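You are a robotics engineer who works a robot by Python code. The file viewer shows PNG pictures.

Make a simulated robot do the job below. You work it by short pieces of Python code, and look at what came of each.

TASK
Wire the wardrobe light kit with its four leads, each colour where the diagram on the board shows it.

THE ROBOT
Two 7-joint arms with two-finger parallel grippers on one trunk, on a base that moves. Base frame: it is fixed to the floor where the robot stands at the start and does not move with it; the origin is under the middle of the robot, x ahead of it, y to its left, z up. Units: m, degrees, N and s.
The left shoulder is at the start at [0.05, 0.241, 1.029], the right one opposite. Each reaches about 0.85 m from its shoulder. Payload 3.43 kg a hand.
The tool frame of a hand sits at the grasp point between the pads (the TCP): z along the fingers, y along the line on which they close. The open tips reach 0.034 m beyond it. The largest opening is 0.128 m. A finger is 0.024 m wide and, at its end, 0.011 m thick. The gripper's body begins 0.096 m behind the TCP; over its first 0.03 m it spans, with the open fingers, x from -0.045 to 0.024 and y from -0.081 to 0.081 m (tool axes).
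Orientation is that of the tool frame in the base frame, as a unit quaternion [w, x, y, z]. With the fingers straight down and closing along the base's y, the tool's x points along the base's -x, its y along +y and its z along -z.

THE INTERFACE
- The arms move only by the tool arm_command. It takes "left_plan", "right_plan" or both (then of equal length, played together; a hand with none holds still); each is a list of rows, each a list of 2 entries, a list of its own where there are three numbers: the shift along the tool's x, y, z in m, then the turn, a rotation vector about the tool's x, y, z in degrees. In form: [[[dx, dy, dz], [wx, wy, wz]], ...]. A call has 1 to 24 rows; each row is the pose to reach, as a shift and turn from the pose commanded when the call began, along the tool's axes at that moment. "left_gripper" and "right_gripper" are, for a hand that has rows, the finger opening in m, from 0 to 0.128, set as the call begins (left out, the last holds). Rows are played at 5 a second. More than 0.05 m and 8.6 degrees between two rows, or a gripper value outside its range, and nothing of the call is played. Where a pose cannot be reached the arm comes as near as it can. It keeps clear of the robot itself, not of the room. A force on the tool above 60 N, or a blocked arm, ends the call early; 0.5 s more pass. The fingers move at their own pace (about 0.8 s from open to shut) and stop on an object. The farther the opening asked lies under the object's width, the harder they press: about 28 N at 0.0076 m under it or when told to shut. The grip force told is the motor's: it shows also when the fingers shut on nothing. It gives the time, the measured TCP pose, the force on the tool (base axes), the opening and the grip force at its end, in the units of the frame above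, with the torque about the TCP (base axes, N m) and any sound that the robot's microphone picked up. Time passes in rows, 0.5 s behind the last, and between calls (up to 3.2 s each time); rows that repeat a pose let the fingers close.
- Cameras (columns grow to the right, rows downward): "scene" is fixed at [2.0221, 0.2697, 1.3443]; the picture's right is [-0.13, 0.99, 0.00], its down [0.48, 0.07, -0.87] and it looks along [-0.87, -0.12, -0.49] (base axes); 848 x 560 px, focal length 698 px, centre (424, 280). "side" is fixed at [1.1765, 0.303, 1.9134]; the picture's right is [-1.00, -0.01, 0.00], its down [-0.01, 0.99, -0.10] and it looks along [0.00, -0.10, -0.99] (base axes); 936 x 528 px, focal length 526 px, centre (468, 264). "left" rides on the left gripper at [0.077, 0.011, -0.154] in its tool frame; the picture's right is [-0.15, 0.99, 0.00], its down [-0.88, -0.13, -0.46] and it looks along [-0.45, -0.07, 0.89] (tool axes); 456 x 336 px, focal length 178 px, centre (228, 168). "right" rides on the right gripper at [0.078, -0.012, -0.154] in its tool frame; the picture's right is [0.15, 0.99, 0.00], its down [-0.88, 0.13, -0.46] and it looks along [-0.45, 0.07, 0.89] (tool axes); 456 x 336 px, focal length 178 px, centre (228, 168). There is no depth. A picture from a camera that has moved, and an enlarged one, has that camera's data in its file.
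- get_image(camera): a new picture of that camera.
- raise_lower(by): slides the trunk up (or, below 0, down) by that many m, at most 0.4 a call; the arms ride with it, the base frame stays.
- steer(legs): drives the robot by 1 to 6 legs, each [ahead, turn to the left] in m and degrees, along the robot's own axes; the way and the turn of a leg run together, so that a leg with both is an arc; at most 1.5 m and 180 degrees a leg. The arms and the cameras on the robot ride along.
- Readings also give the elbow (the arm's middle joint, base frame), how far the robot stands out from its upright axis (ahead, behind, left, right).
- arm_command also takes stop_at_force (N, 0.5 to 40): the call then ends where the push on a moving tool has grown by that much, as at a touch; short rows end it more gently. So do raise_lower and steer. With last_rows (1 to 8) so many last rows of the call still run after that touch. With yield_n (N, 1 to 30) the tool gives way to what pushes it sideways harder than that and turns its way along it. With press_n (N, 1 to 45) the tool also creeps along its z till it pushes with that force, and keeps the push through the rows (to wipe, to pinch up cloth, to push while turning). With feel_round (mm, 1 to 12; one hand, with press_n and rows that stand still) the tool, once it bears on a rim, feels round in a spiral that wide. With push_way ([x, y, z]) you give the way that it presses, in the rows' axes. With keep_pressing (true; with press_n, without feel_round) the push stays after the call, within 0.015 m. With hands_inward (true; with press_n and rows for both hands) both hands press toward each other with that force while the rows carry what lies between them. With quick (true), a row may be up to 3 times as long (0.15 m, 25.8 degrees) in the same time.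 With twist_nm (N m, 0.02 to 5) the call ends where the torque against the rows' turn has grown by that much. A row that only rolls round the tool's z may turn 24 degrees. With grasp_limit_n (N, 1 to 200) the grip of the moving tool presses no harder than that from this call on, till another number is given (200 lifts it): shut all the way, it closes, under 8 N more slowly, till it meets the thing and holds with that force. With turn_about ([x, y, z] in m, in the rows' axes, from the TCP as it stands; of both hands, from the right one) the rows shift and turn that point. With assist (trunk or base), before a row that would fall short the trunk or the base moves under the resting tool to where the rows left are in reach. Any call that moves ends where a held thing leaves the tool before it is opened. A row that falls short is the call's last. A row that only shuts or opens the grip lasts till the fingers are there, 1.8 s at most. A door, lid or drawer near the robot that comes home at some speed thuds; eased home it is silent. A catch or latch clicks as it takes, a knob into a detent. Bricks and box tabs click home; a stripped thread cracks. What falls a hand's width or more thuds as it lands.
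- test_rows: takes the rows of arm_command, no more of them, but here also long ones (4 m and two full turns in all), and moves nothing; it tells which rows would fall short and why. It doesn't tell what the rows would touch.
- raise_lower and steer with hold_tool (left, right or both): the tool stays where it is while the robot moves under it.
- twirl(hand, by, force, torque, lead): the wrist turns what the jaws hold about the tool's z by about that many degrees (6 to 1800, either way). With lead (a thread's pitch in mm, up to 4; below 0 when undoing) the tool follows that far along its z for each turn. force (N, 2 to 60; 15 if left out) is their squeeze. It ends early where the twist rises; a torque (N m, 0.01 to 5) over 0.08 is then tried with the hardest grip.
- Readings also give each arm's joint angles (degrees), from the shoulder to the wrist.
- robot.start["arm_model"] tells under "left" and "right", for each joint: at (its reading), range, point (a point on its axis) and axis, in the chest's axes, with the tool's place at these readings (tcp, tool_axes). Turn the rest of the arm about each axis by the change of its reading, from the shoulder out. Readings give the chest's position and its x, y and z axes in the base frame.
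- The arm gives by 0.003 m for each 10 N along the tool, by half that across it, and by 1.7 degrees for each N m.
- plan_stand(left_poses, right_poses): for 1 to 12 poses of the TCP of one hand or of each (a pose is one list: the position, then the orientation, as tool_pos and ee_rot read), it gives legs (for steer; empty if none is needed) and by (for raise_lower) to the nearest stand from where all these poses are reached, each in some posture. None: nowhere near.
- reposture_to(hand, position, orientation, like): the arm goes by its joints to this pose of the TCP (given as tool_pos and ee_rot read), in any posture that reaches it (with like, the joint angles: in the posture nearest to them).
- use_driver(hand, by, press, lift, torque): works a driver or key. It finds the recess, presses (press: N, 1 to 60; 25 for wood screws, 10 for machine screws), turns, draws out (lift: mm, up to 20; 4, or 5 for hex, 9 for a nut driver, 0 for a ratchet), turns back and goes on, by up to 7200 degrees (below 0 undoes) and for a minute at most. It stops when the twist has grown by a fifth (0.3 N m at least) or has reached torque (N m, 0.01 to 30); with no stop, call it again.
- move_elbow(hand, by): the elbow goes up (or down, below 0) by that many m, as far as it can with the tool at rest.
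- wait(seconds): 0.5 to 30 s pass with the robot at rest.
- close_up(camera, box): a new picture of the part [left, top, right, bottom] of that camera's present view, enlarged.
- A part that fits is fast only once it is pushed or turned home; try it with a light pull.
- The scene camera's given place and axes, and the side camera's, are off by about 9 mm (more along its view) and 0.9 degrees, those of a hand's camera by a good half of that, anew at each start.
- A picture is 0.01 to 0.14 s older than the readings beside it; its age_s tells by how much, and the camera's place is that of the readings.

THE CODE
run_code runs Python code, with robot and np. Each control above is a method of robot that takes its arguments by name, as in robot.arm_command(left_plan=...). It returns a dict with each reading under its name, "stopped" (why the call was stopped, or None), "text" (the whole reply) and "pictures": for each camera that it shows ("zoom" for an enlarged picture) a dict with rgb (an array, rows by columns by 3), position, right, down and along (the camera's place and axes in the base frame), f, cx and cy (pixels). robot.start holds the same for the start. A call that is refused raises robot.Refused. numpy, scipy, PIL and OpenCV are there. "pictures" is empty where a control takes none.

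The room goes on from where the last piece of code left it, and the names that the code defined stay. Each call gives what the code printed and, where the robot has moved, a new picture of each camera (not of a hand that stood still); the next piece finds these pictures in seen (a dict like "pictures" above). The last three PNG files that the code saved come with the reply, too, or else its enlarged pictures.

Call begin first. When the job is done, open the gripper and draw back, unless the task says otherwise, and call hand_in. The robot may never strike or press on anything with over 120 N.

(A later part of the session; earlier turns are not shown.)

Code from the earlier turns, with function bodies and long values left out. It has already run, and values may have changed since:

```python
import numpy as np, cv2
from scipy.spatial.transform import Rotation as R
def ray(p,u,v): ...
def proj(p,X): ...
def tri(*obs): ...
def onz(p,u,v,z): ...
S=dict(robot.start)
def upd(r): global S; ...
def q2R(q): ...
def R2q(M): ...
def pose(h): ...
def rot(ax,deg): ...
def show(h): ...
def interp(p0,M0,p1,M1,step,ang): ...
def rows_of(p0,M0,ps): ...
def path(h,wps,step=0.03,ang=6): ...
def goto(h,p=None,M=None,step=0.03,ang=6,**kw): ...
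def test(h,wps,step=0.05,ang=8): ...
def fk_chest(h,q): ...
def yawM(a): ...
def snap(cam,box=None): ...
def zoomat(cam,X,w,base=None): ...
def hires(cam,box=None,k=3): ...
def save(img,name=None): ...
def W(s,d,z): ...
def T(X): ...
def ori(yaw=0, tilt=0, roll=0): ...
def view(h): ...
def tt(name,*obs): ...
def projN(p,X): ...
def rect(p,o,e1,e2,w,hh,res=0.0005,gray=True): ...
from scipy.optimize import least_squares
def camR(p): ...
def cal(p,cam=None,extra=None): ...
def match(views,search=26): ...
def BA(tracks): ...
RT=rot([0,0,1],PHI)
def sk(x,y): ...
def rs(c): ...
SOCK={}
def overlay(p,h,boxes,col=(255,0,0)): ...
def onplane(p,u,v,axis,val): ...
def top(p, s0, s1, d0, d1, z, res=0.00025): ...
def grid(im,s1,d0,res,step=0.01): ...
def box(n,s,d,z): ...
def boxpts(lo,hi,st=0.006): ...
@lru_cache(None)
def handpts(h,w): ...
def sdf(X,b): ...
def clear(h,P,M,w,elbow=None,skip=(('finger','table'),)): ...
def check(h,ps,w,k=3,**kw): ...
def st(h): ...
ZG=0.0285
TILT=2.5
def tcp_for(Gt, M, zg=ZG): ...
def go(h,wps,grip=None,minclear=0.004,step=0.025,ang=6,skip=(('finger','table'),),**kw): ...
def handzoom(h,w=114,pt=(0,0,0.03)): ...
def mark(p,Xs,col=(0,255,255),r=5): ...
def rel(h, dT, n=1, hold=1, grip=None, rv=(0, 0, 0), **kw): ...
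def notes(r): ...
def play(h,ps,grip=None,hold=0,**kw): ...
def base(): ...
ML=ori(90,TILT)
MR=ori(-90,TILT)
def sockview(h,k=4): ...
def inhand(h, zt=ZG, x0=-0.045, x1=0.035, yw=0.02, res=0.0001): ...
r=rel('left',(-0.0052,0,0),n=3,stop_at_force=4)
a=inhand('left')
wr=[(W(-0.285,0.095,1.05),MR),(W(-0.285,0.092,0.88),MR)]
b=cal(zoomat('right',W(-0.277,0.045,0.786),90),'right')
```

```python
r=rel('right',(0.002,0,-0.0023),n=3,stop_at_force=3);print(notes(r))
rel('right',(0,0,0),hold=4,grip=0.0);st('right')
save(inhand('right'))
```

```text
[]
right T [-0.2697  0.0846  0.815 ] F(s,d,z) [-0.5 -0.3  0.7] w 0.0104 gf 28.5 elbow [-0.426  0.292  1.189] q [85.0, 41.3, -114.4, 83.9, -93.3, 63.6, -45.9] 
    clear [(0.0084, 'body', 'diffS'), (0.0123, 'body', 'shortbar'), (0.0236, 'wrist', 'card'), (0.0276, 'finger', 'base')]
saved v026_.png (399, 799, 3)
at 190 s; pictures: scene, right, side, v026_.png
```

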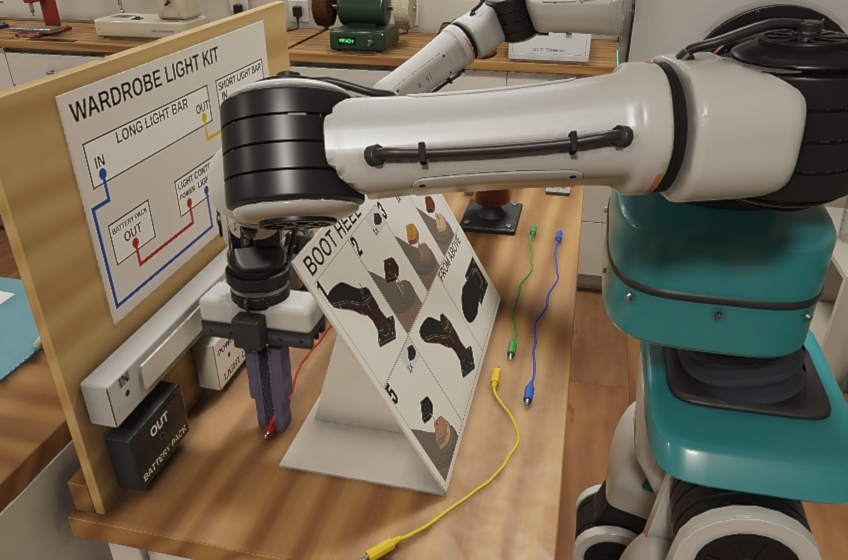

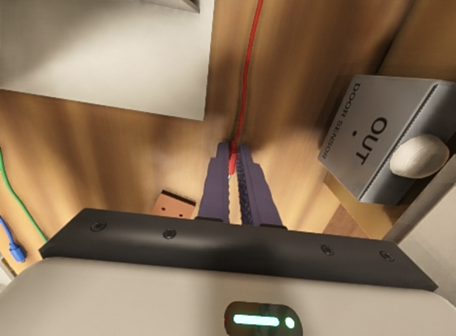

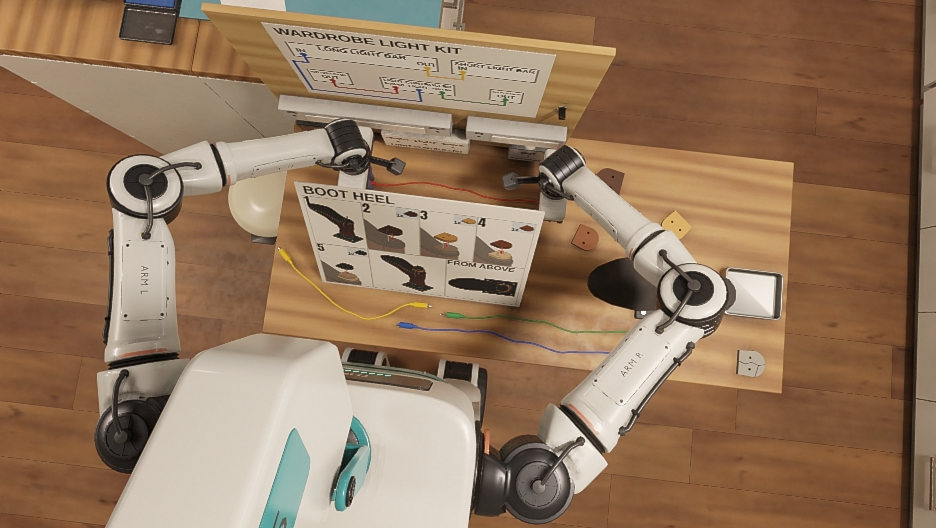

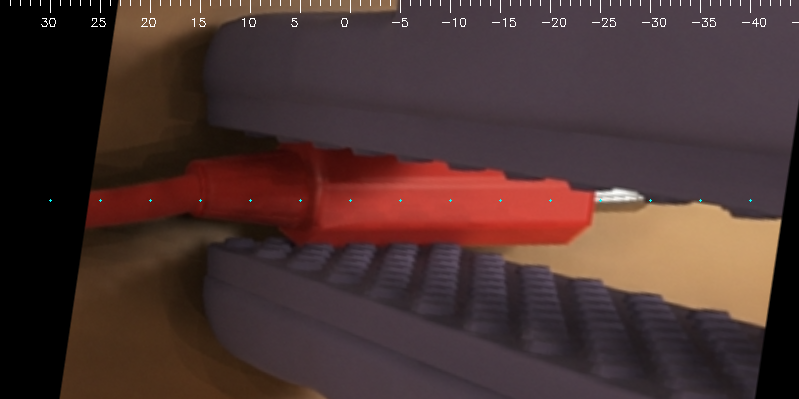

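```python
def path2(wps,step,ang):
    cur=[pose('left'),pose('right')];out=[[],[]]
    for wp in wps:
        tg=[(c if w is None else (np.array(w[0]),w[1])) for c,w in zip(cur,wp)]
        n=max(len(interp(*c,*t,step,ang)) for c,t in zip(cur,tg))
        for k in(0,1):
            (p0,M0),(p1,M1)=cur[k],tg[k];rv=R.from_matrix(M0.T@M1).as_rotvec()
            out[k]+=[(p0+(p1-p0)*i/n,M0@R.from_rotvec(rv*i/n).as_matrix()) for i in range(1,n+1)]
        cur=tg
    return out
from scipy.spatial import cKDTree
def handgap(a,b,wa,wb):
    A=[(a[0]+v@a[1].T,r_) for v,r_ in handpts('left',round(wa,3)).values()];B=[(b[0]+v@b[1].T,r_) for v,r_ in handpts('right',round(wb,3)).values()]
    return min(cKDTree(x).query(y[::3] if len(y)>9 else y)[0].min()-ra-rb for x,ra in A for y,rb in B)
def rear(pm): return pm[0]+pm[1]@np.array([0.017,0,ZG])
def go2(wps,step=0.015,ang=5,minclear=0.004,maxspan=0.33,hold=1,dry=False,**kw):
    a,b=path2(wps,0.008,3);wa,wb=S['left_grip_width'],S['right_grip_width']
    c=min(check('left',a,wa),check('right',b,wb));g=min(handgap(x,y,wa,wb) for x,y in list(zip(a,b))[::3]+[(a[-1],b[-1])])
    sp=[np.linalg.norm(rear(x)-rear(y)) for x,y in zip(a,b)];print('hand gap',round(g,3),'span max',round(max(sp),3),'end',round(sp[-1],3))
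    idx=np.unique(np.linspace(0,len(a)-1,min(24,len(a))).round().astype(int))
    t=robot.test_rows(left_plan=rows_of(*pose('left'),[a[i] for i in idx]),right_plan=rows_of(*pose('right'),[b[i] for i in idx]))['text'];print(t)
    if dry: return
    assert c>=minclear and g>0.01 and max(sp)<=maxspan and 'every row' in t
    a,b=path2(wps,step,ang);a+=[a[-1]]*hold;b+=[b[-1]]*hold
    while a:
        r=upd(robot.arm_command(left_plan=rows_of(*pose('left'),a[:24]),right_plan=rows_of(*pose('right'),b[:24]),**kw));a,b=a[24:],b[24:]
        nt=notes(r)
        if nt: print('NOTE',nt)
        if r['stopped'] or 'out of reach' in r['text']: st('left');st('right');raise RuntimeError('stopped')
    st('left');st('right')
go('right',[(W(-0.265,0.085,0.822),MR),(W(-0.197,0.085,0.83),MR)],step=0.008,stop_at_force=6)
go2([((W(0.122,0.083,0.857),ML),(W(-0.197,0.083,0.857),MR)),((W(0.122,0.066,0.884),ML),(W(-0.197,0.067,0.884),MR)),((W(0.122,0.066,0.98),ML),(W(-0.195,0.067,0.98),MR))],step=0.008)
```

```text
right clear: [(0.008, 'body', 'diffS', 1), (0.012, 'body', 'shortbar', 1), (0.0163, 'body', 'ribR', 10)] of 11
right T [-0.1966  0.0844  0.8299] F(s,d,z) [-0.1  0.8 -0.2] w 0.0104 gf 27.7 elbow [-0.385  0.264  1.197] q [85.9, 32.5, -113.4, 83.9, -92.5, 66.3, -37.0] 
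    clear [(0.0071, 'body', 'diffS'), (0.0111, 'body', 'shortbar'), (0.0164, 'body', 'ribR'), (0.0202, 'finger', 'base')]
left clear: [(0.0061, 'body', 'diffL', 0), (0.01, 'body', 'longbar', 3), (0.0109, 'body', 'card', 5)] of 23
right clear: [(0.0069, 'body', 'diffS', 0), (0.0105, 'body', 'shortbar', 3), (0.0109, 'body', 'card', 5)] of 23
hand gap 0.102 span max 0.288 end 0.286
every row is in reach
left T [0.1227 0.0667 0.9793] F(s,d,z) [-0.8  0.  -0.3] w 0.0107 gf 28.3 elbow [0.345 0.246 1.288] q [105.0, 21.6, -112.8, 82.4, -74.8, 77.4, -33.9] 
    clear [(0.0226, 'body', 'board'), (0.0326, 'body', 'card'), (0.0483, 'finger', 'diffL'), (0.0489, 'wrist', 'board')]
right T [-0.1945  0.066   0.979 ] F(s,d,z) [-0.9 -0.5 -1.4] w 0.0104 gf 27.6 elbow [-0.393  0.275  1.266] q [102.0, 34.5, -108.3, 86.5, -80.8, 81.4, -40.2] 
    clear [(0.0216, 'body', 'board'), (0.0329, 'body', 'card'), (0.0464, 'body', 'toggle'), (0.0477, 'wrist', 'board')]
at 199 s; pictures: scene, right, left, side
```

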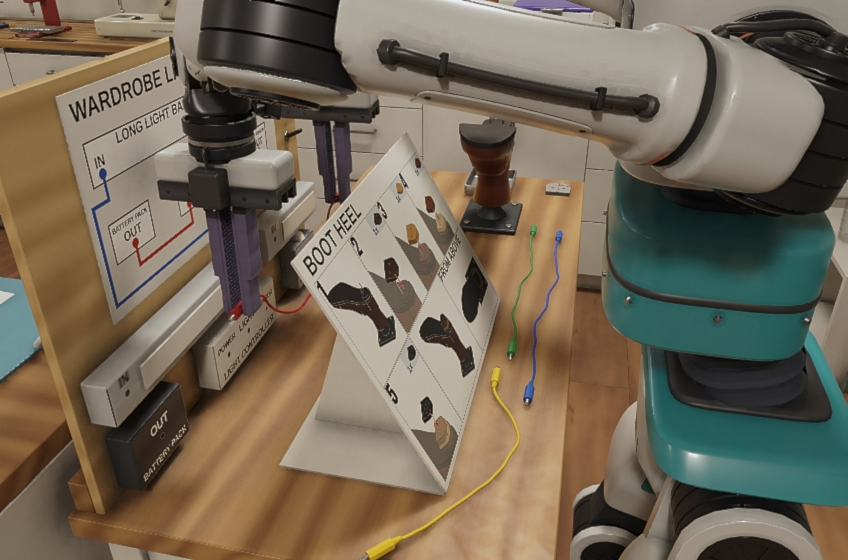

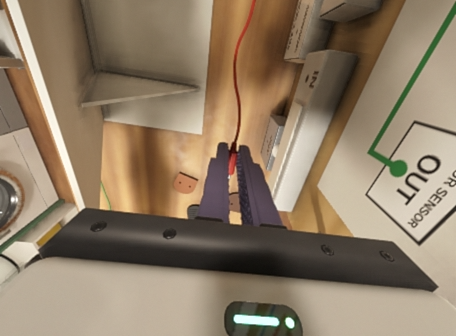

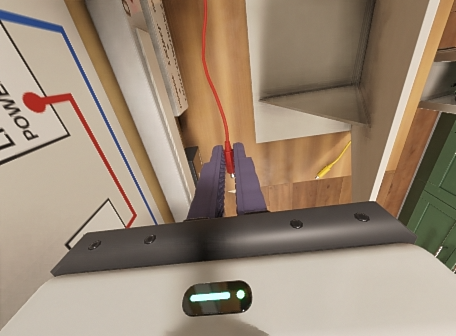

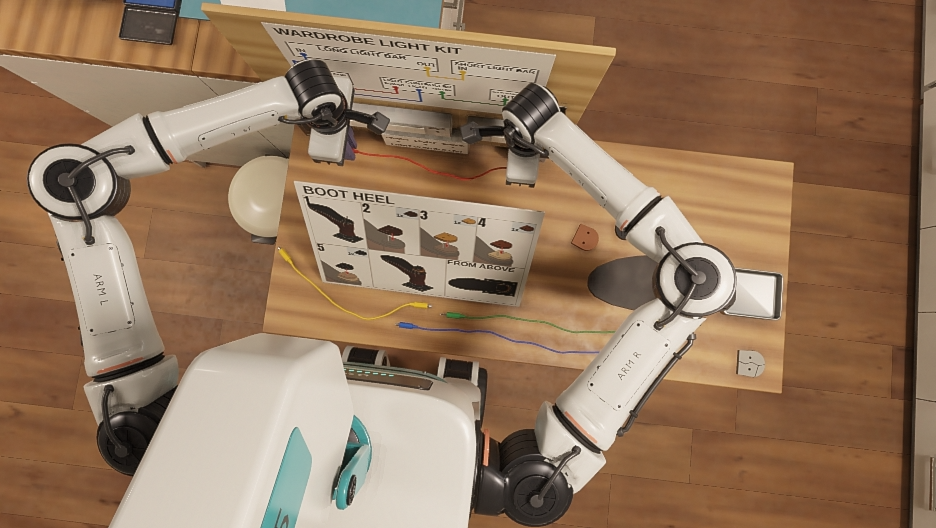

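```python
M0_=ori(0,TILT)
go2([((W(0.16,0.066,0.98),ori(50,TILT)),(W(-0.11,0.066,0.98),ori(-50,TILT))),((W(0.212,0.055,0.98),M0_),(W(-0.015,0.055,0.98),M0_)),((W(0.212,0.043,0.93),M0_),(W(-0.015,0.045,0.94),M0_))],step=0.012,ang=5)
```

```text
left clear: [(0.0198, 'body', 'board', 4), (0.0256, 'finger', 'diffL', 37), (0.0295, 'finger', 'longbar', 37)] of 38
right clear: [(0.0193, 'body', 'board', 4), (0.0275, 'finger', 'diffL', 37), (0.0306, 'body', 'card', 5)] of 38
hand gap 0.081 span max 0.282 end 0.227
every row is in reach
left T [0.2118 0.0419 0.9302] F(s,d,z) [-0.  -0.7 -0.4] w 0.0107 gf 27.5 elbow [0.406 0.268 1.244] q [96.3, 34.4, -110.3, 82.3, -84.3, 72.6, -133.4] 
    clear [(0.0245, 'finger', 'diffL'), (0.0284, 'finger', 'longbar'), (0.0303, 'box', 'board'), (0.0342, 'wrist', 'board')]
right T [-0.0164  0.0456  0.9417] F(s,d,z) [-1.  -0.1 -0.1] w 0.0104 gf 27.9 elbow [-0.258  0.226  1.226] q [91.9, 7.9, -102.1, 67.7, -85.9, 78.6, -120.9] 
    clear [(0.0281, 'finger', 'diffL'), (0.032, 'finger', 'longbar'), (0.0341, 'box', 'board'), (0.0376, 'cam', 'card')]
at 205 s; pictures: scene, right, left, side
```

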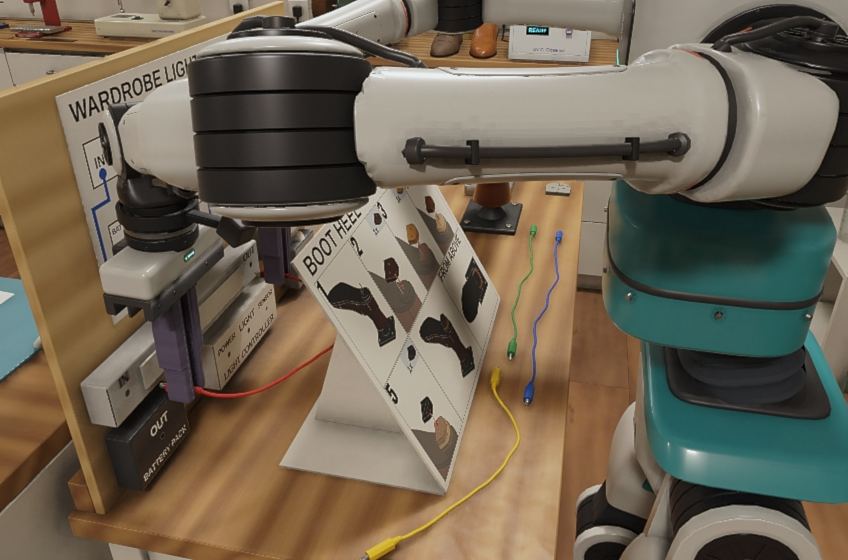

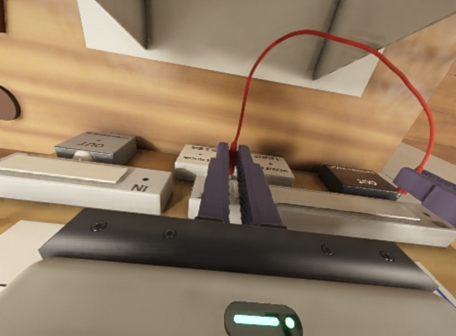

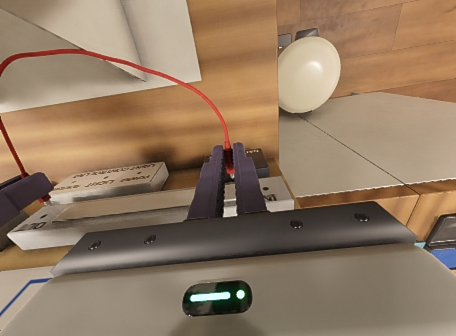

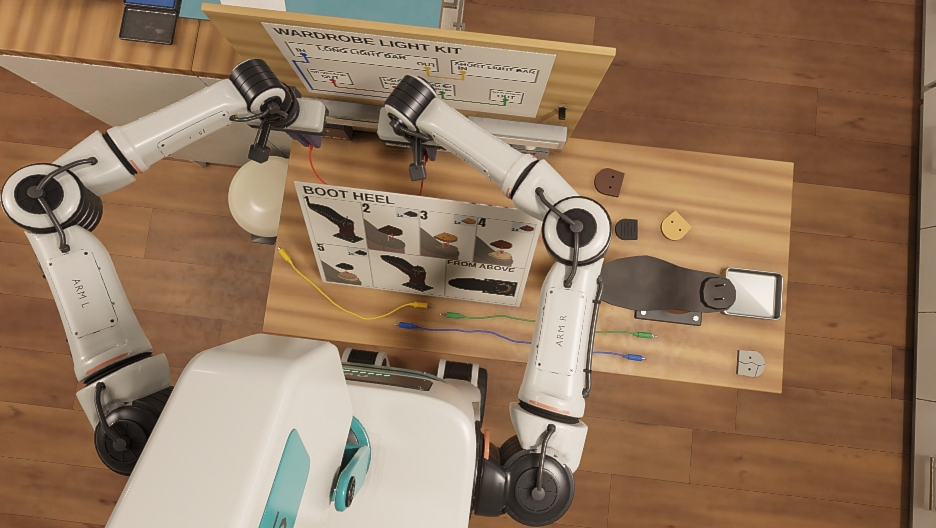

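```python
TIP={'left':np.array([-0.0297,0,0.0293]),'right':np.array([-0.031,0,0.0293])}
def tcp_tip(h,Gt,M): return W(*Gt)-M@TIP[h]
def tipT(h): P,M=pose(h);return T(P+M@TIP[h])
for k in SOCK: SOCK[k][2]=0.9148 if SOCK[k][2]>0.9 else 0.830
go('left',[(tcp_tip('left',(0.212,0.012,0.86),M0_),M0_),(tcp_tip('left',(0.212,0.006,0.830),M0_),M0_)],step=0.008,hold=2)
def look(h,sock,cams=None,extra=()):
    o='right' if h=='left' else 'left';X=W(*SOCK[sock]);tp=W(*tipT(h));out={};ims=[]
    for c in cams or (h,o,'scene'):
        wd={'scene':70,'side':78}.get(c,57)
        z=cal(zoomat(c,(X+tp)/2+RT[:,1]*0.006,wd),c);out[c]=z
        k=660/z['rgb'].shape[1];im=cv2.resize(z['rgb'],None,fx=k,fy=k,interpolation=cv2.INTER_CUBIC);z['k']=k
        for Y,col in((X,(0,255,0)),(tp,(0,255,255))):
            u,v=proj(z,Y)*k;cv2.circle(im,(int(round(u-0.5)),int(round(v-0.5))),2,col,-1)
        print(c,'socket px',(proj(z,X)*k).round(1),'tip px',(proj(z,tp)*k).round(1))
        ims.append(np.pad(im,((0,490-im.shape[0]),(0,0),(0,0))))
    if len(ims)==3: ims.append(ims[0]*0)
    save(np.vstack([np.hstack(ims[i:i+2]) for i in range(0,len(ims),2)]));print('tip',tipT(h),'socket',SOCK[sock]);return out
Z=look('left','batt')
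```

```text
left clear: [(0.0187, 'box', 'longbar', 9), (0.0221, 'body', 'longbar', 9), (0.0228, 'finger', 'diffL', 9)] of 10
left T [0.2125 0.0372 0.8581] F(s,d,z) [ 0.4  0.6 -0.8] w 0.0107 gf 28.1 elbow [0.393 0.257 1.208] q [90.4, 31.3, -114.1, 77.2, -86.0, 65.1, -134.5] 
    clear [(0.0188, 'box', 'longbar'), (0.0223, 'body', 'longbar'), (0.023, 'finger', 'diffL'), (0.0237, 'finger', 'batt')]
left socket px [354.3 319.1] tip px [348.9 269.3]
right socket px [359.  295.4] tip px [383.6 260.1]
scene socket px [143.2 225.6] tip px [190.9 234.6]
saved v027_.png (980, 1320, 3)
tip [0.2125 0.0063 0.8301] socket [0.2122 0.     0.83  ]
at 207 s; pictures: scene, left, side, v027_.png
```

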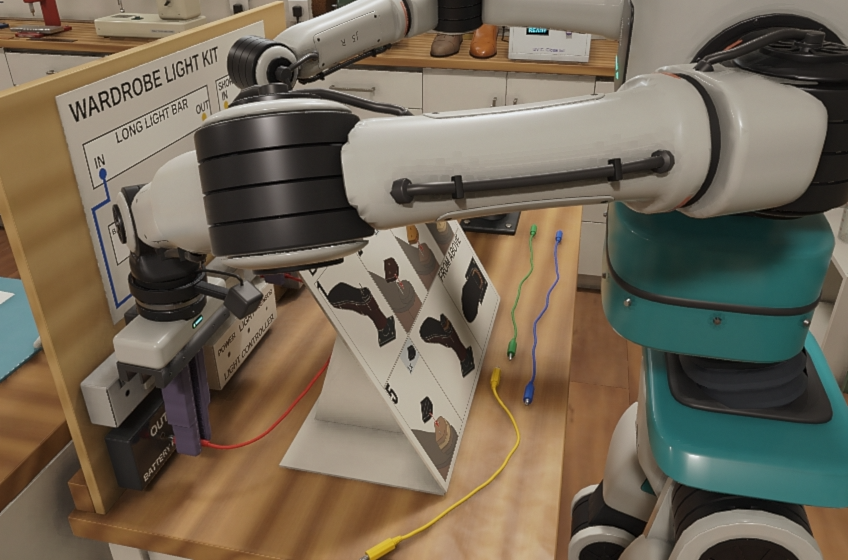

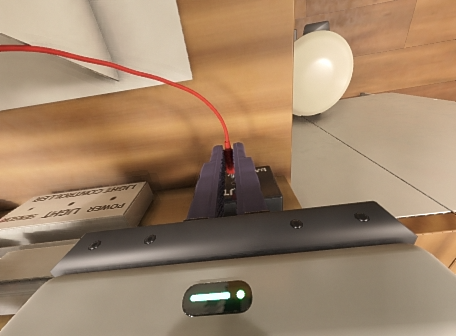

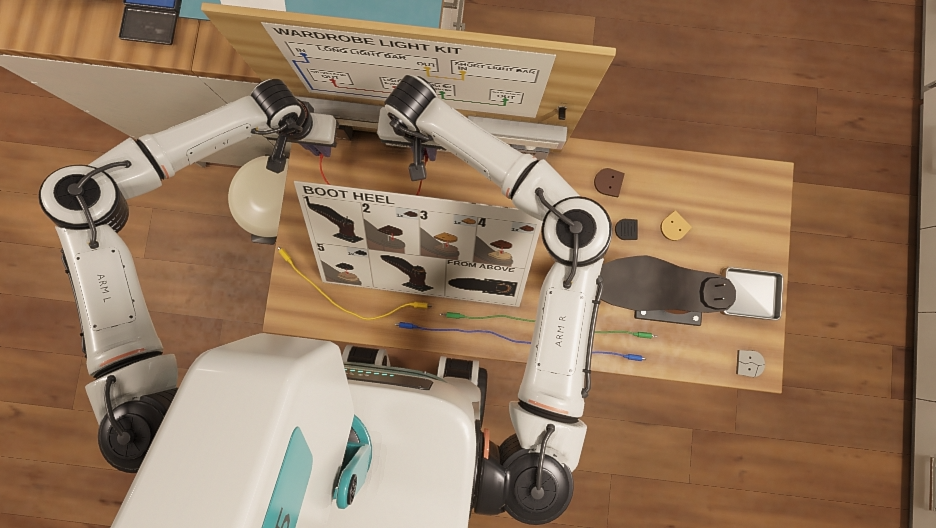

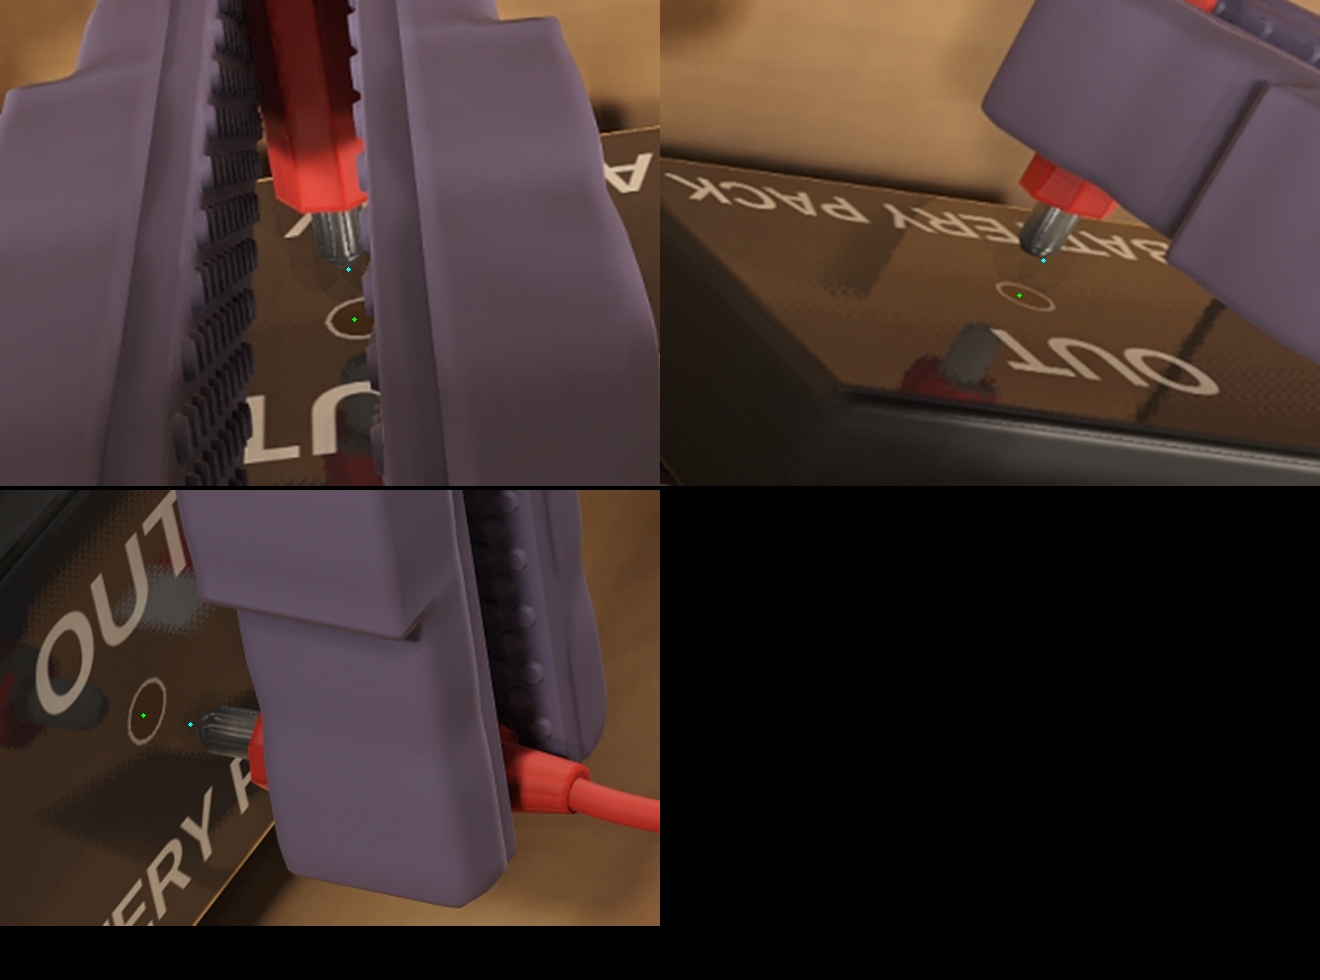

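```python
def offs(Z,sock,obs):
    X=W(*SOCK[sock])
    def f(dl): return np.concatenate([(proj(Z[c],X+RT@dl)-proj(Z[c],X))*Z[c]['k']-(np.array(t,float)-np.array(s,float)) for c,(s,t) in obs.items()])
    o=least_squares(f,np.array([0,0.005,0]),x_scale=0.001);print('offset mm (s,d,z)',o.x*1000,'res px',o.fun.round(1));return o.x
offs(Z,'batt',{'left':((356,318),(342,254)),'right':((365,296),(376,248)),'scene':((147,220),(206,240))})
offs(Z,'batt',{'left':((356,318),(333,197)),'right':((365,296),(405,195)),'scene':((147,220),(272,258))})
```

```text
offset mm (s,d,z) [-0.5081  6.7777 -2.1338] res px [-0.4 -0.6  0.1  1.  -0.   0.1]
offset mm (s,d,z) [-0.3412 14.6297 -2.5067] res px [ -0.6 -10.2  -1.5   6.8  -4.4  -4.1]
at 207 s; pictures: none, as the robot has not moved
```

```python
z=Z['scene'];k=z['k']
for uv in((206,240),(583,305)): print(onplane(z,uv[0]/k,uv[1]/k,0,0.2117))
r=rel('left',(0.0005,-0.004,0.0021),n=2,hold=2);st('left')
Z=look('left','batt')
```

```text
[0.2117 0.0075 0.8289]
[0.2117 0.0547 0.8285]
left T [0.2117 0.0337 0.8607] F(s,d,z) [ 0.4  0.2 -0.8] w 0.0107 gf 28.1 elbow [0.392 0.258 1.207] q [90.4, 30.9, -113.8, 76.1, -85.6, 65.5, -135.3] 
    clear [(0.0194, 'finger', 'diffL'), (0.0202, 'finger', 'batt'), (0.0213, 'box', 'longbar'), (0.0217, 'body', 'longbar')]
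left socket px [354.6 298.8] tip px [347.6 291.1]
right socket px [361.4 280.1] tip px [380.2 273.7]
scene socket px [157.3 238.8] tip px [177.  221.6]
saved v028_.png (980, 1320, 3)
tip [0.2118 0.0028 0.8327] socket [0.2122 0.     0.83  ]
at 208 s; pictures: scene, left, side, v028_.png
```

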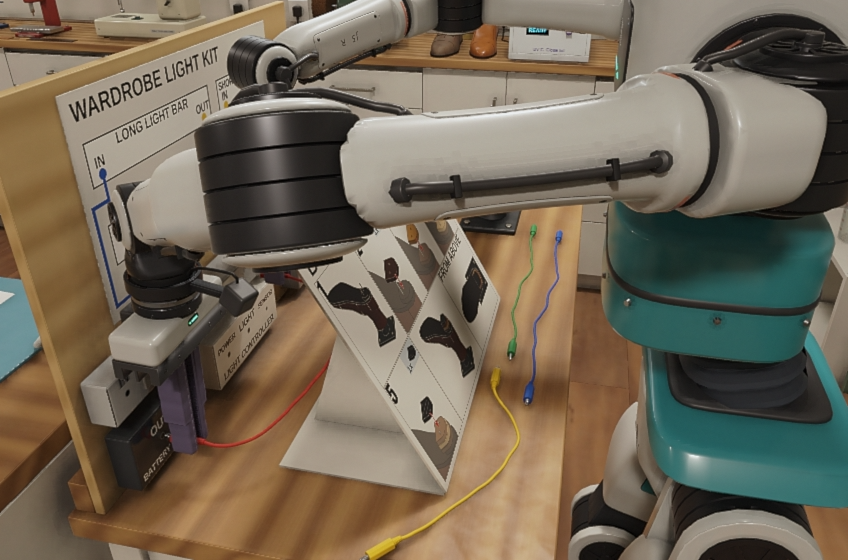

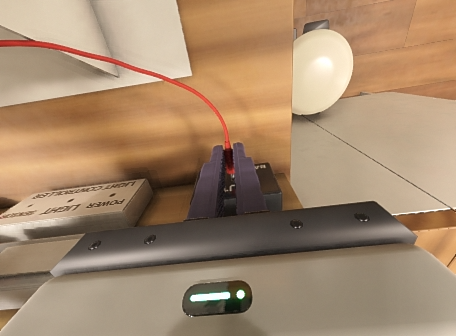

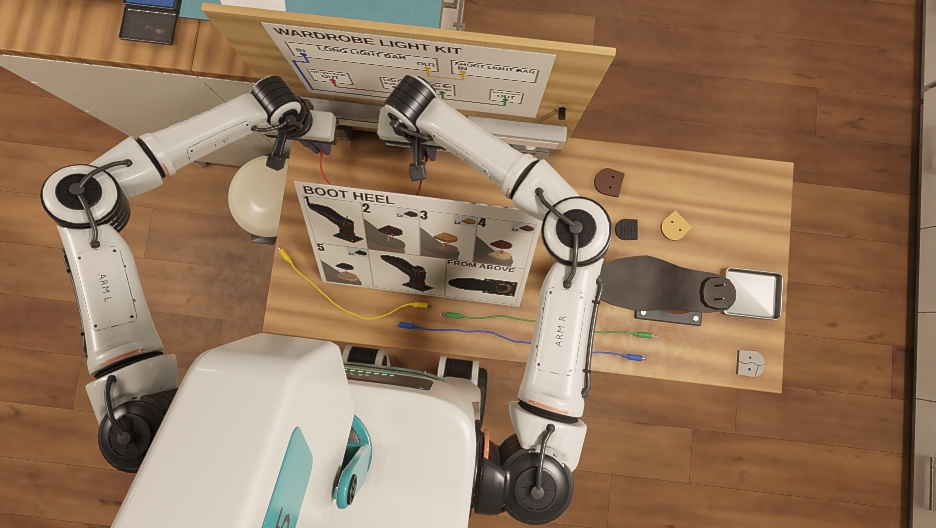

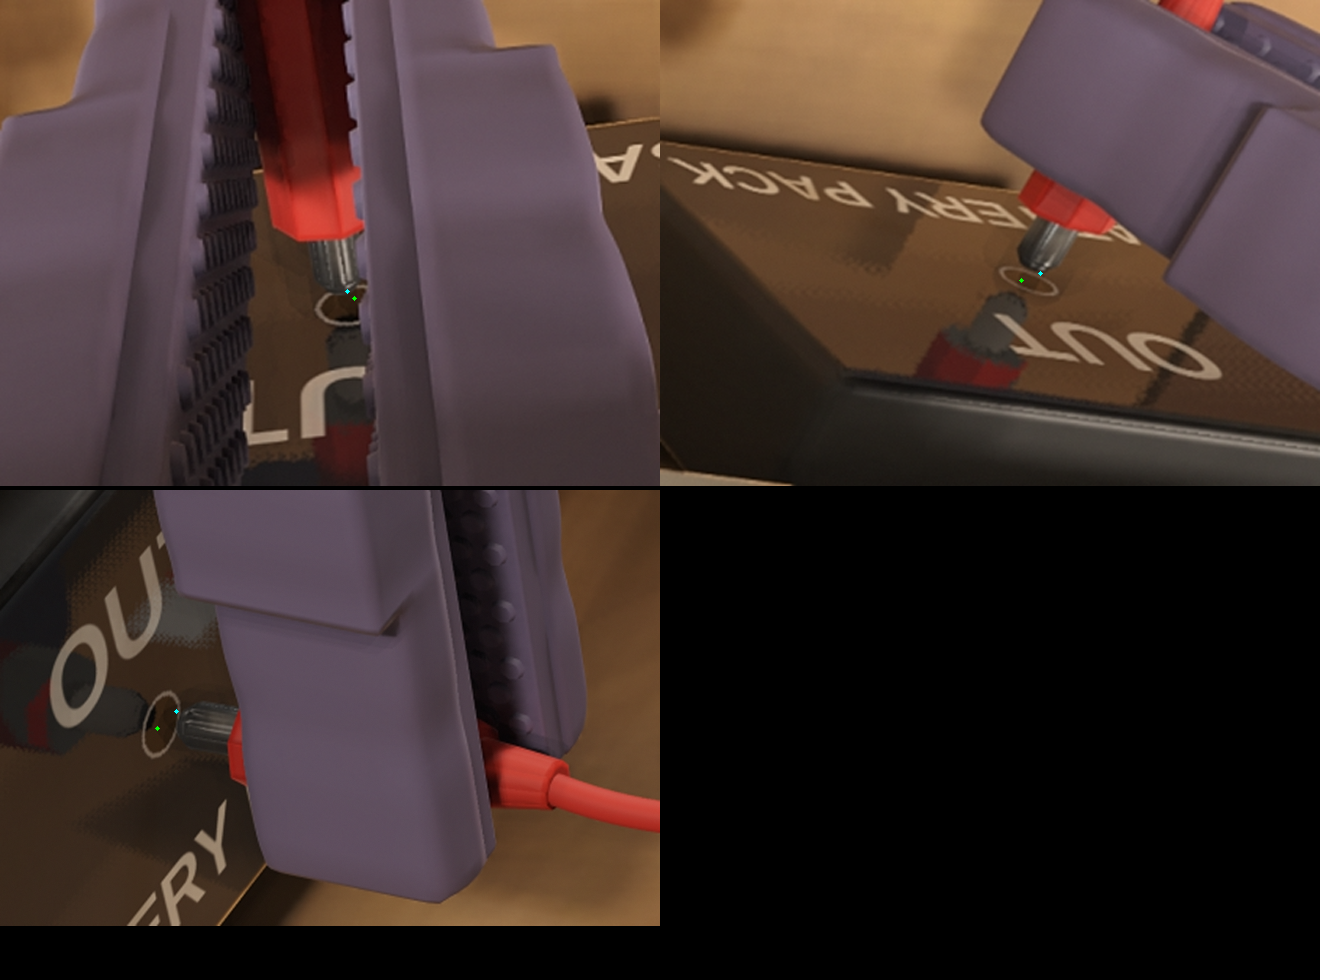

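```python
o=offs(Z,'batt',{'left':((346,305),(339,281)),'right':((369,280),(375,260)),'scene':((161,234),(186,231))})
rel('left',(-o[0],0,-o[2]),hold=1)
def push(h,dist,F=8,step=0.0007):
    r=rel(h,(0,-dist,0),n=int(np.ceil(dist/step)),hold=2,stop_at_force=F);print(notes(r),'tip',tipT(h)*1000,'F',(RT.T@np.array(S[h+'_contact_force'])).round(1),'tq',(RT.T@np.array(S[h+'_torque'])).round(2),'w',S[h+'_grip_width']);return r
push('left',0.006,5)
Z=look('left','batt')
```

```text
offset mm (s,d,z) [-0.5642  3.0443  0.1389] res px [-2.2  1.   1.6  2.6  1.3  2.8]
[] tip [213.9928  -1.3558 831.4517] F [2.9 3.2 1.6] tq [ 0.05 -0.1   0.05] w 0.0107
left socket px [341.4 287.9] tip px [360.6 304.1]
right socket px [364. 270.] tip px [377.  284.5]
scene socket px [177.3 230.8] tip px [156.  229.6]
saved v029_.png (980, 1320, 3)
tip [ 0.214  -0.0014  0.8315] socket [0.2122 0.     0.83  ]
at 211 s; pictures: scene, left, side, v029_.png
```

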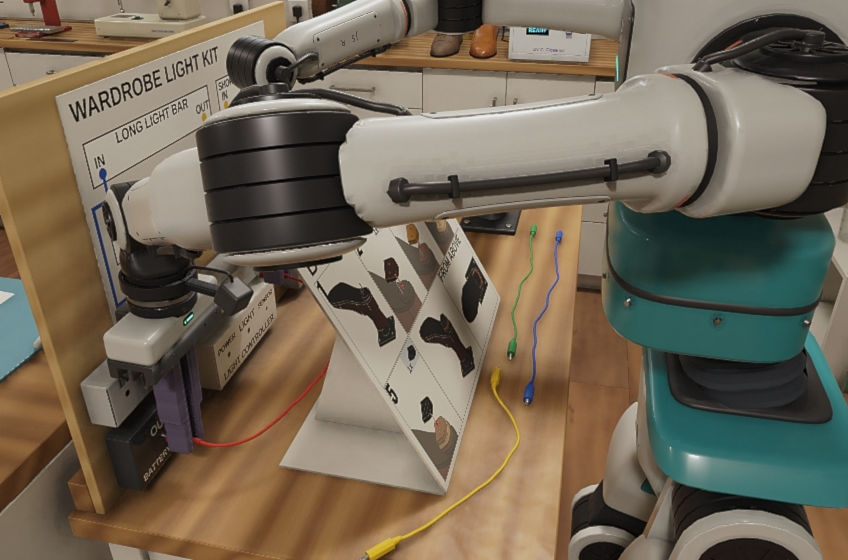

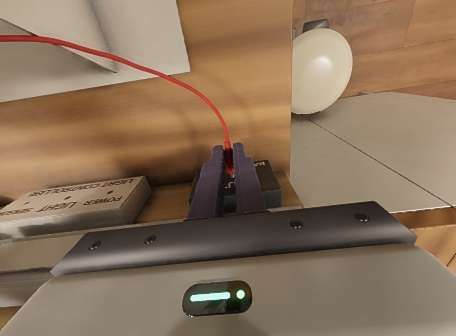

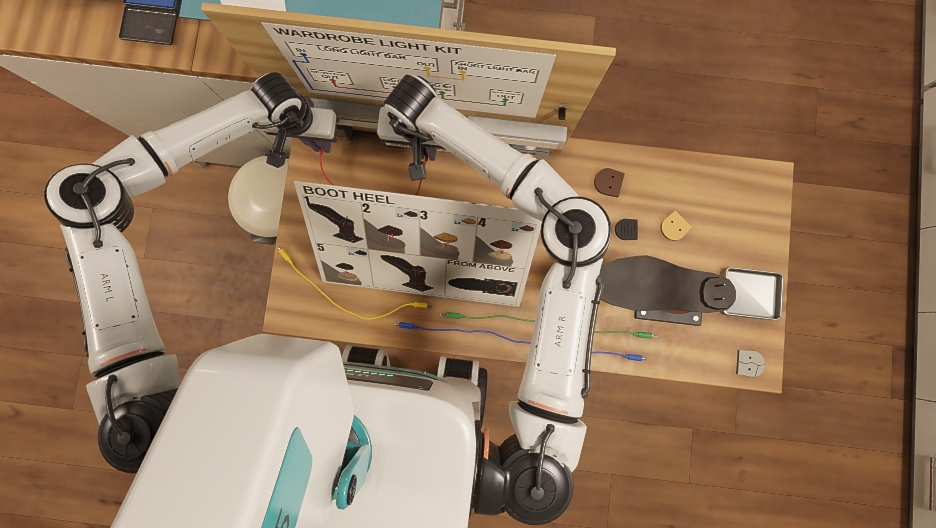

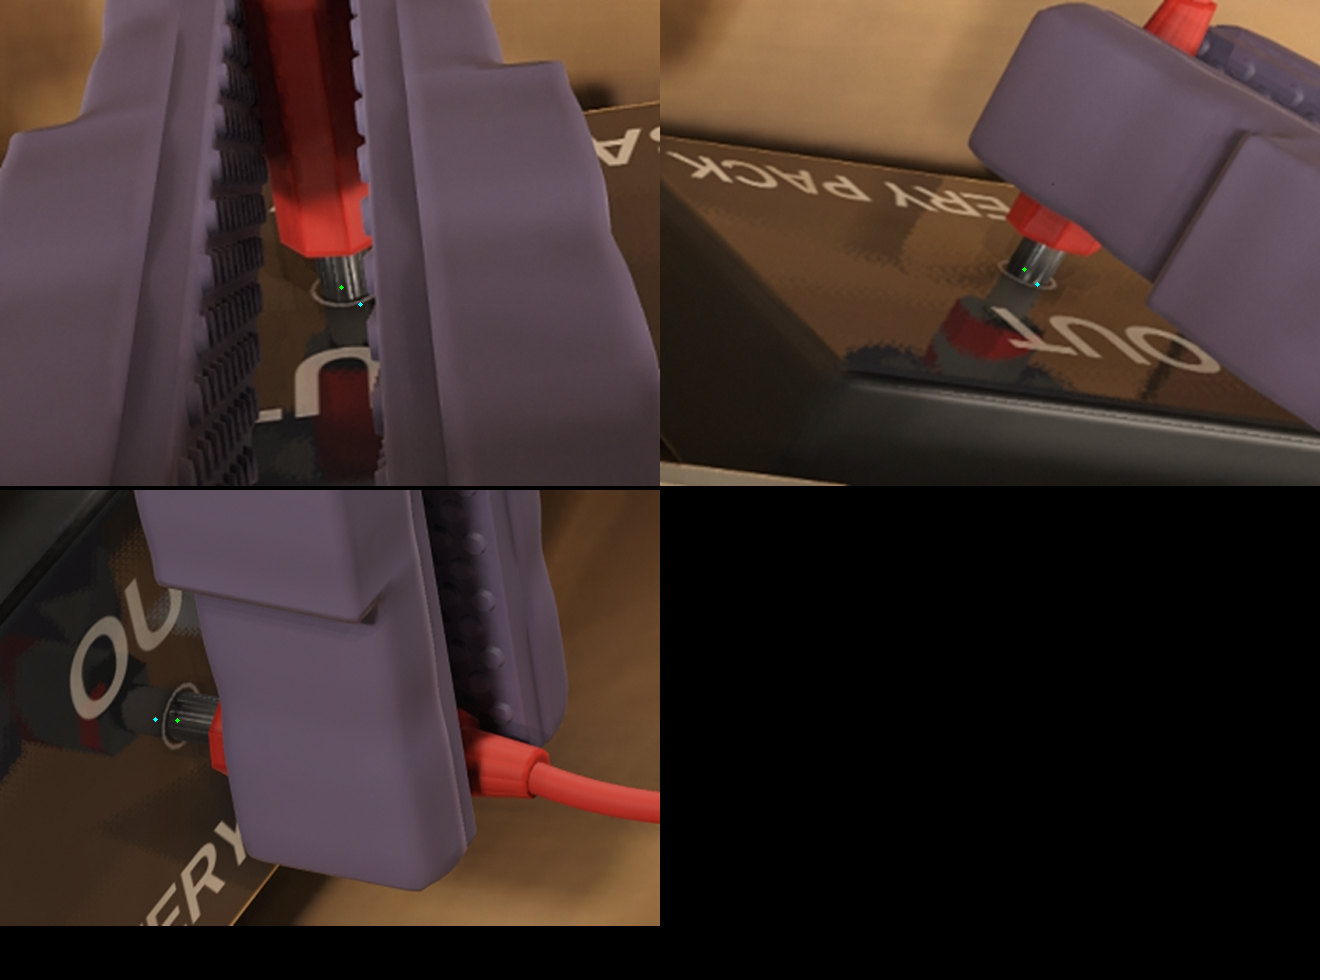

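```python
rel('left',(0.0004,0,0.0003),hold=1)
push('left',0.004,14)
push('left',0.006,14)
Z=look('left','batt')
```

```text
[] tip [213.1649  -4.1001 831.3147] F [1.6 8.  2.6] tq [ 0.12 -0.02  0.06] w 0.0107
['heard: snap']
['heard: snap'] tip [212.5203  -9.5149 830.228 ] F [1.1 9.1 3. ] tq [0.15 0.02 0.04] w 0.0107
left socket px [343.8 256.4] tip px [359.7 335.6]
right socket px [384.9 249.4] tip px [355.6 303.6]
scene socket px [204.5 236.9] tip px [128.1 224.8]
saved v030_.png (980, 1320, 3)
tip [ 0.2125 -0.0095  0.8302] socket [0.2122 0.     0.83  ]
at 216 s; pictures: scene, left, side, v030_.png
```

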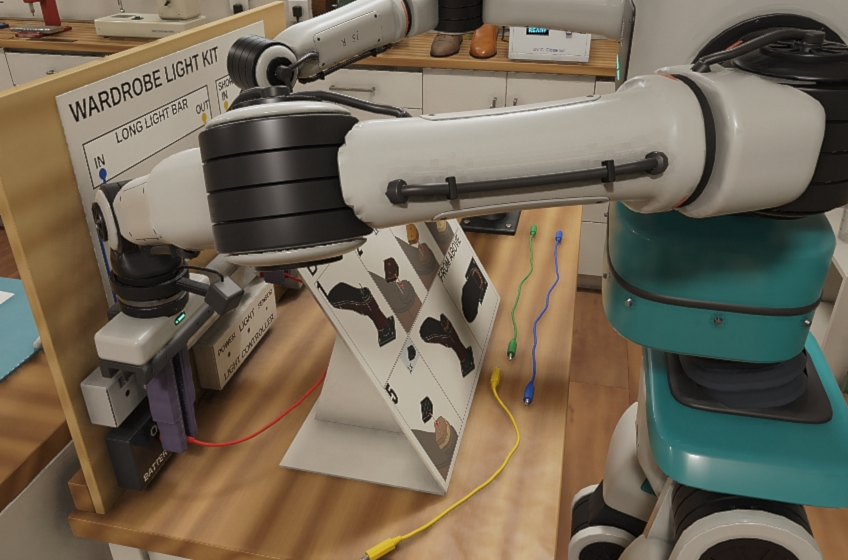

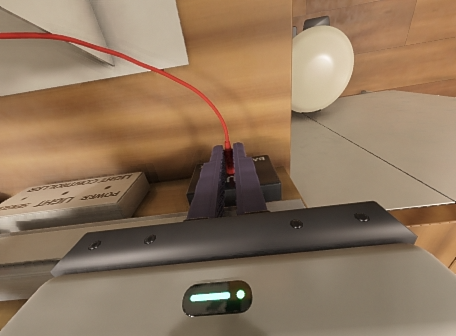

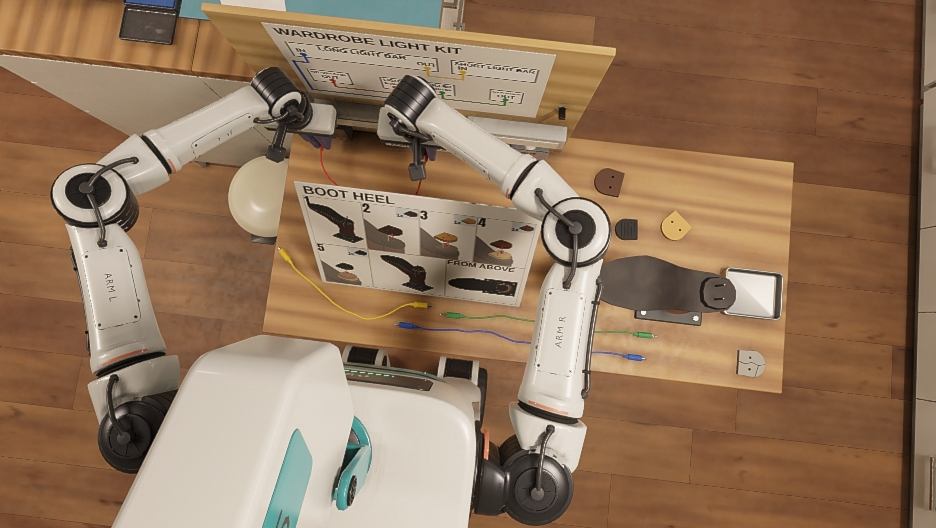

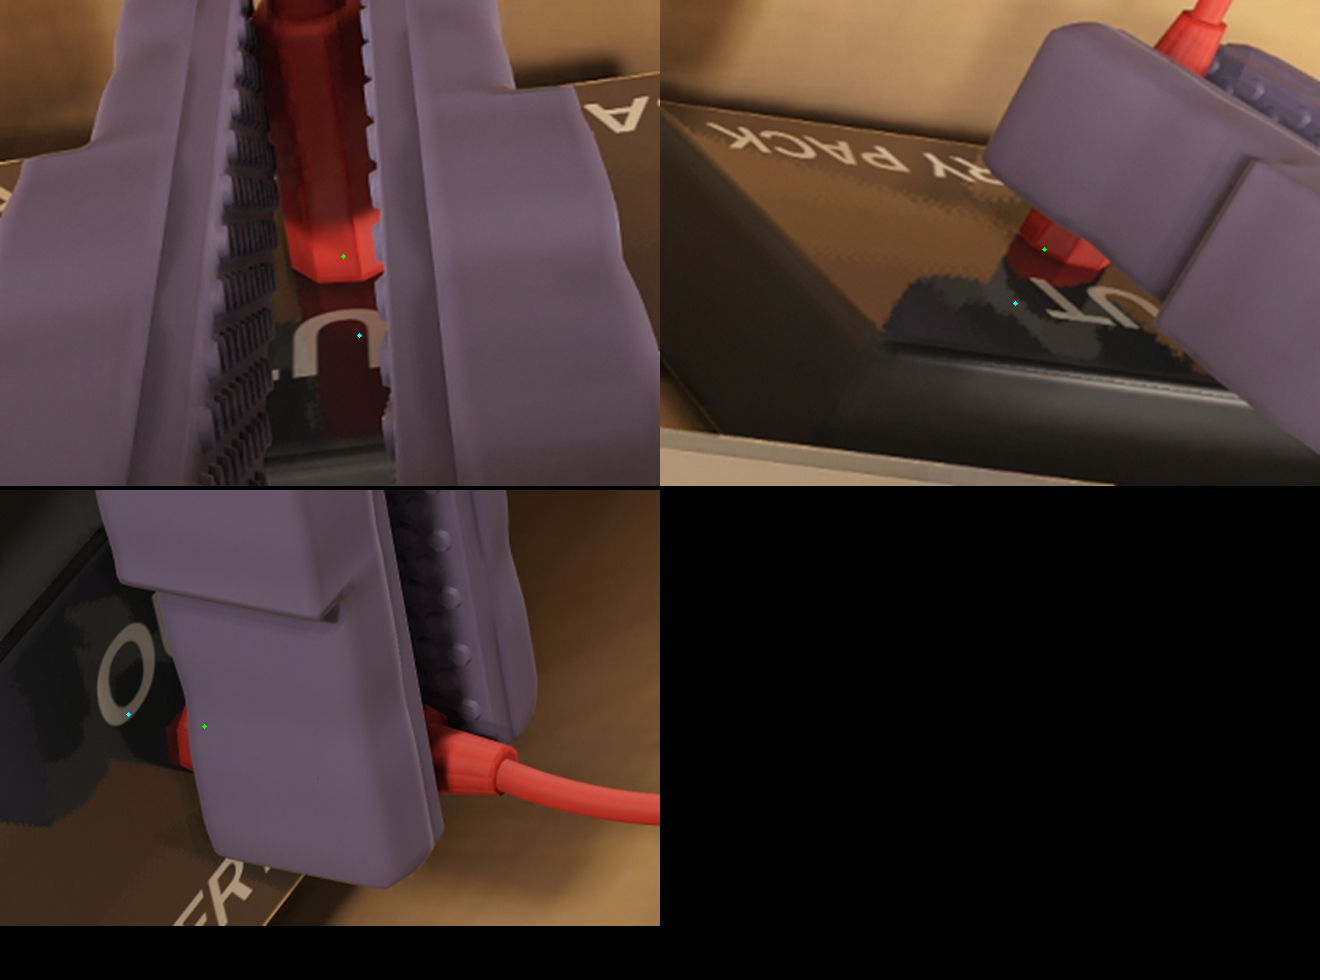

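```python
def force(h,t=0.6):
    upd(robot.wait(seconds=t));F=RT.T@np.array(S[h+'_contact_force']);return F
def settle(h,Fd=0.0,n=4):
    for i in range(n):
        F=force(h);e=F-np.array([0,Fd,0]);print('  F',F.round(1),'tip',(tipT(h)*1000).round(1))
        if np.abs(e).max()<0.9:break
        r=rel(h,np.clip(e*np.array([0.00013,0.00015,0.00022]),-0.002,0.002),hold=1)
    return F
push('left',0.001,8)
settle('left',0);settle('left',-2.0,2);settle('left',1.0,2)
rel('left',(0,0,0),hold=3,grip=0.021)
z=handzoom('left',76,(-0.01,0,0.03))
go('left',[(pose('left')[0]+RT@np.array([0,0.003,0.02]),M0_),(W(0.214,0.035,0.93),M0_),(W(0.27,0.06,1.0),M0_)],step=0.012)
z2=cal(zoomat('scene',W(0.212,0.02,0.83),100),'scene');save(z);save(z2)
```

```text
[] tip [212.3743  -9.6727 830.269 ] F [ 2.4 10.5  3.2] tq [ 0.21 -0.08  0.09] w 0.0107
  F [ 1.9 11.7  3.7] tip [212.4  -9.7 830.3]
  F [2.2 7.6 1.1] tip [212.5  -9.7 830.3]
  F [1.4 5.1 0.6] tip [212.6  -9.6 830.3]
  F [-0.4  1.9 -1.9] tip [212.5  -9.7 830.3]
  F [-0.6  2.5 -3.1] tip [212.4  -9.7 830.3]
  F [-0.7  1.6 -2.5] tip [212.5  -9.6 830.3]
  F [-0.   0.3 -0.6] tip [212.5  -9.6 830.3]
left clear: [(0.0079, 'finger', 'diffL', 0), (0.0088, 'finger', 'batt', 0), (0.0109, 'box', 'board', 0)] of 22
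left T [0.271  0.0609 1.0002] F(s,d,z) [ 0.3 -0.5  0.1] w 0.0209 gf 0.0 elbow [0.455 0.306 1.273] q [106.1, 45.2, -110.0, 89.1, -80.1, 79.8, -138.6] 
    clear [(0.0497, 'box', 'board'), (0.0538, 'finger', 'longbar'), (0.0578, 'flange', 'board'), (0.0578, 'wrist', 'board')]
saved v031_.png (336, 456, 3)
saved v032_.png (560, 848, 3)
at 229 s; pictures: scene, left, side, v031_.png, v032_.png
```

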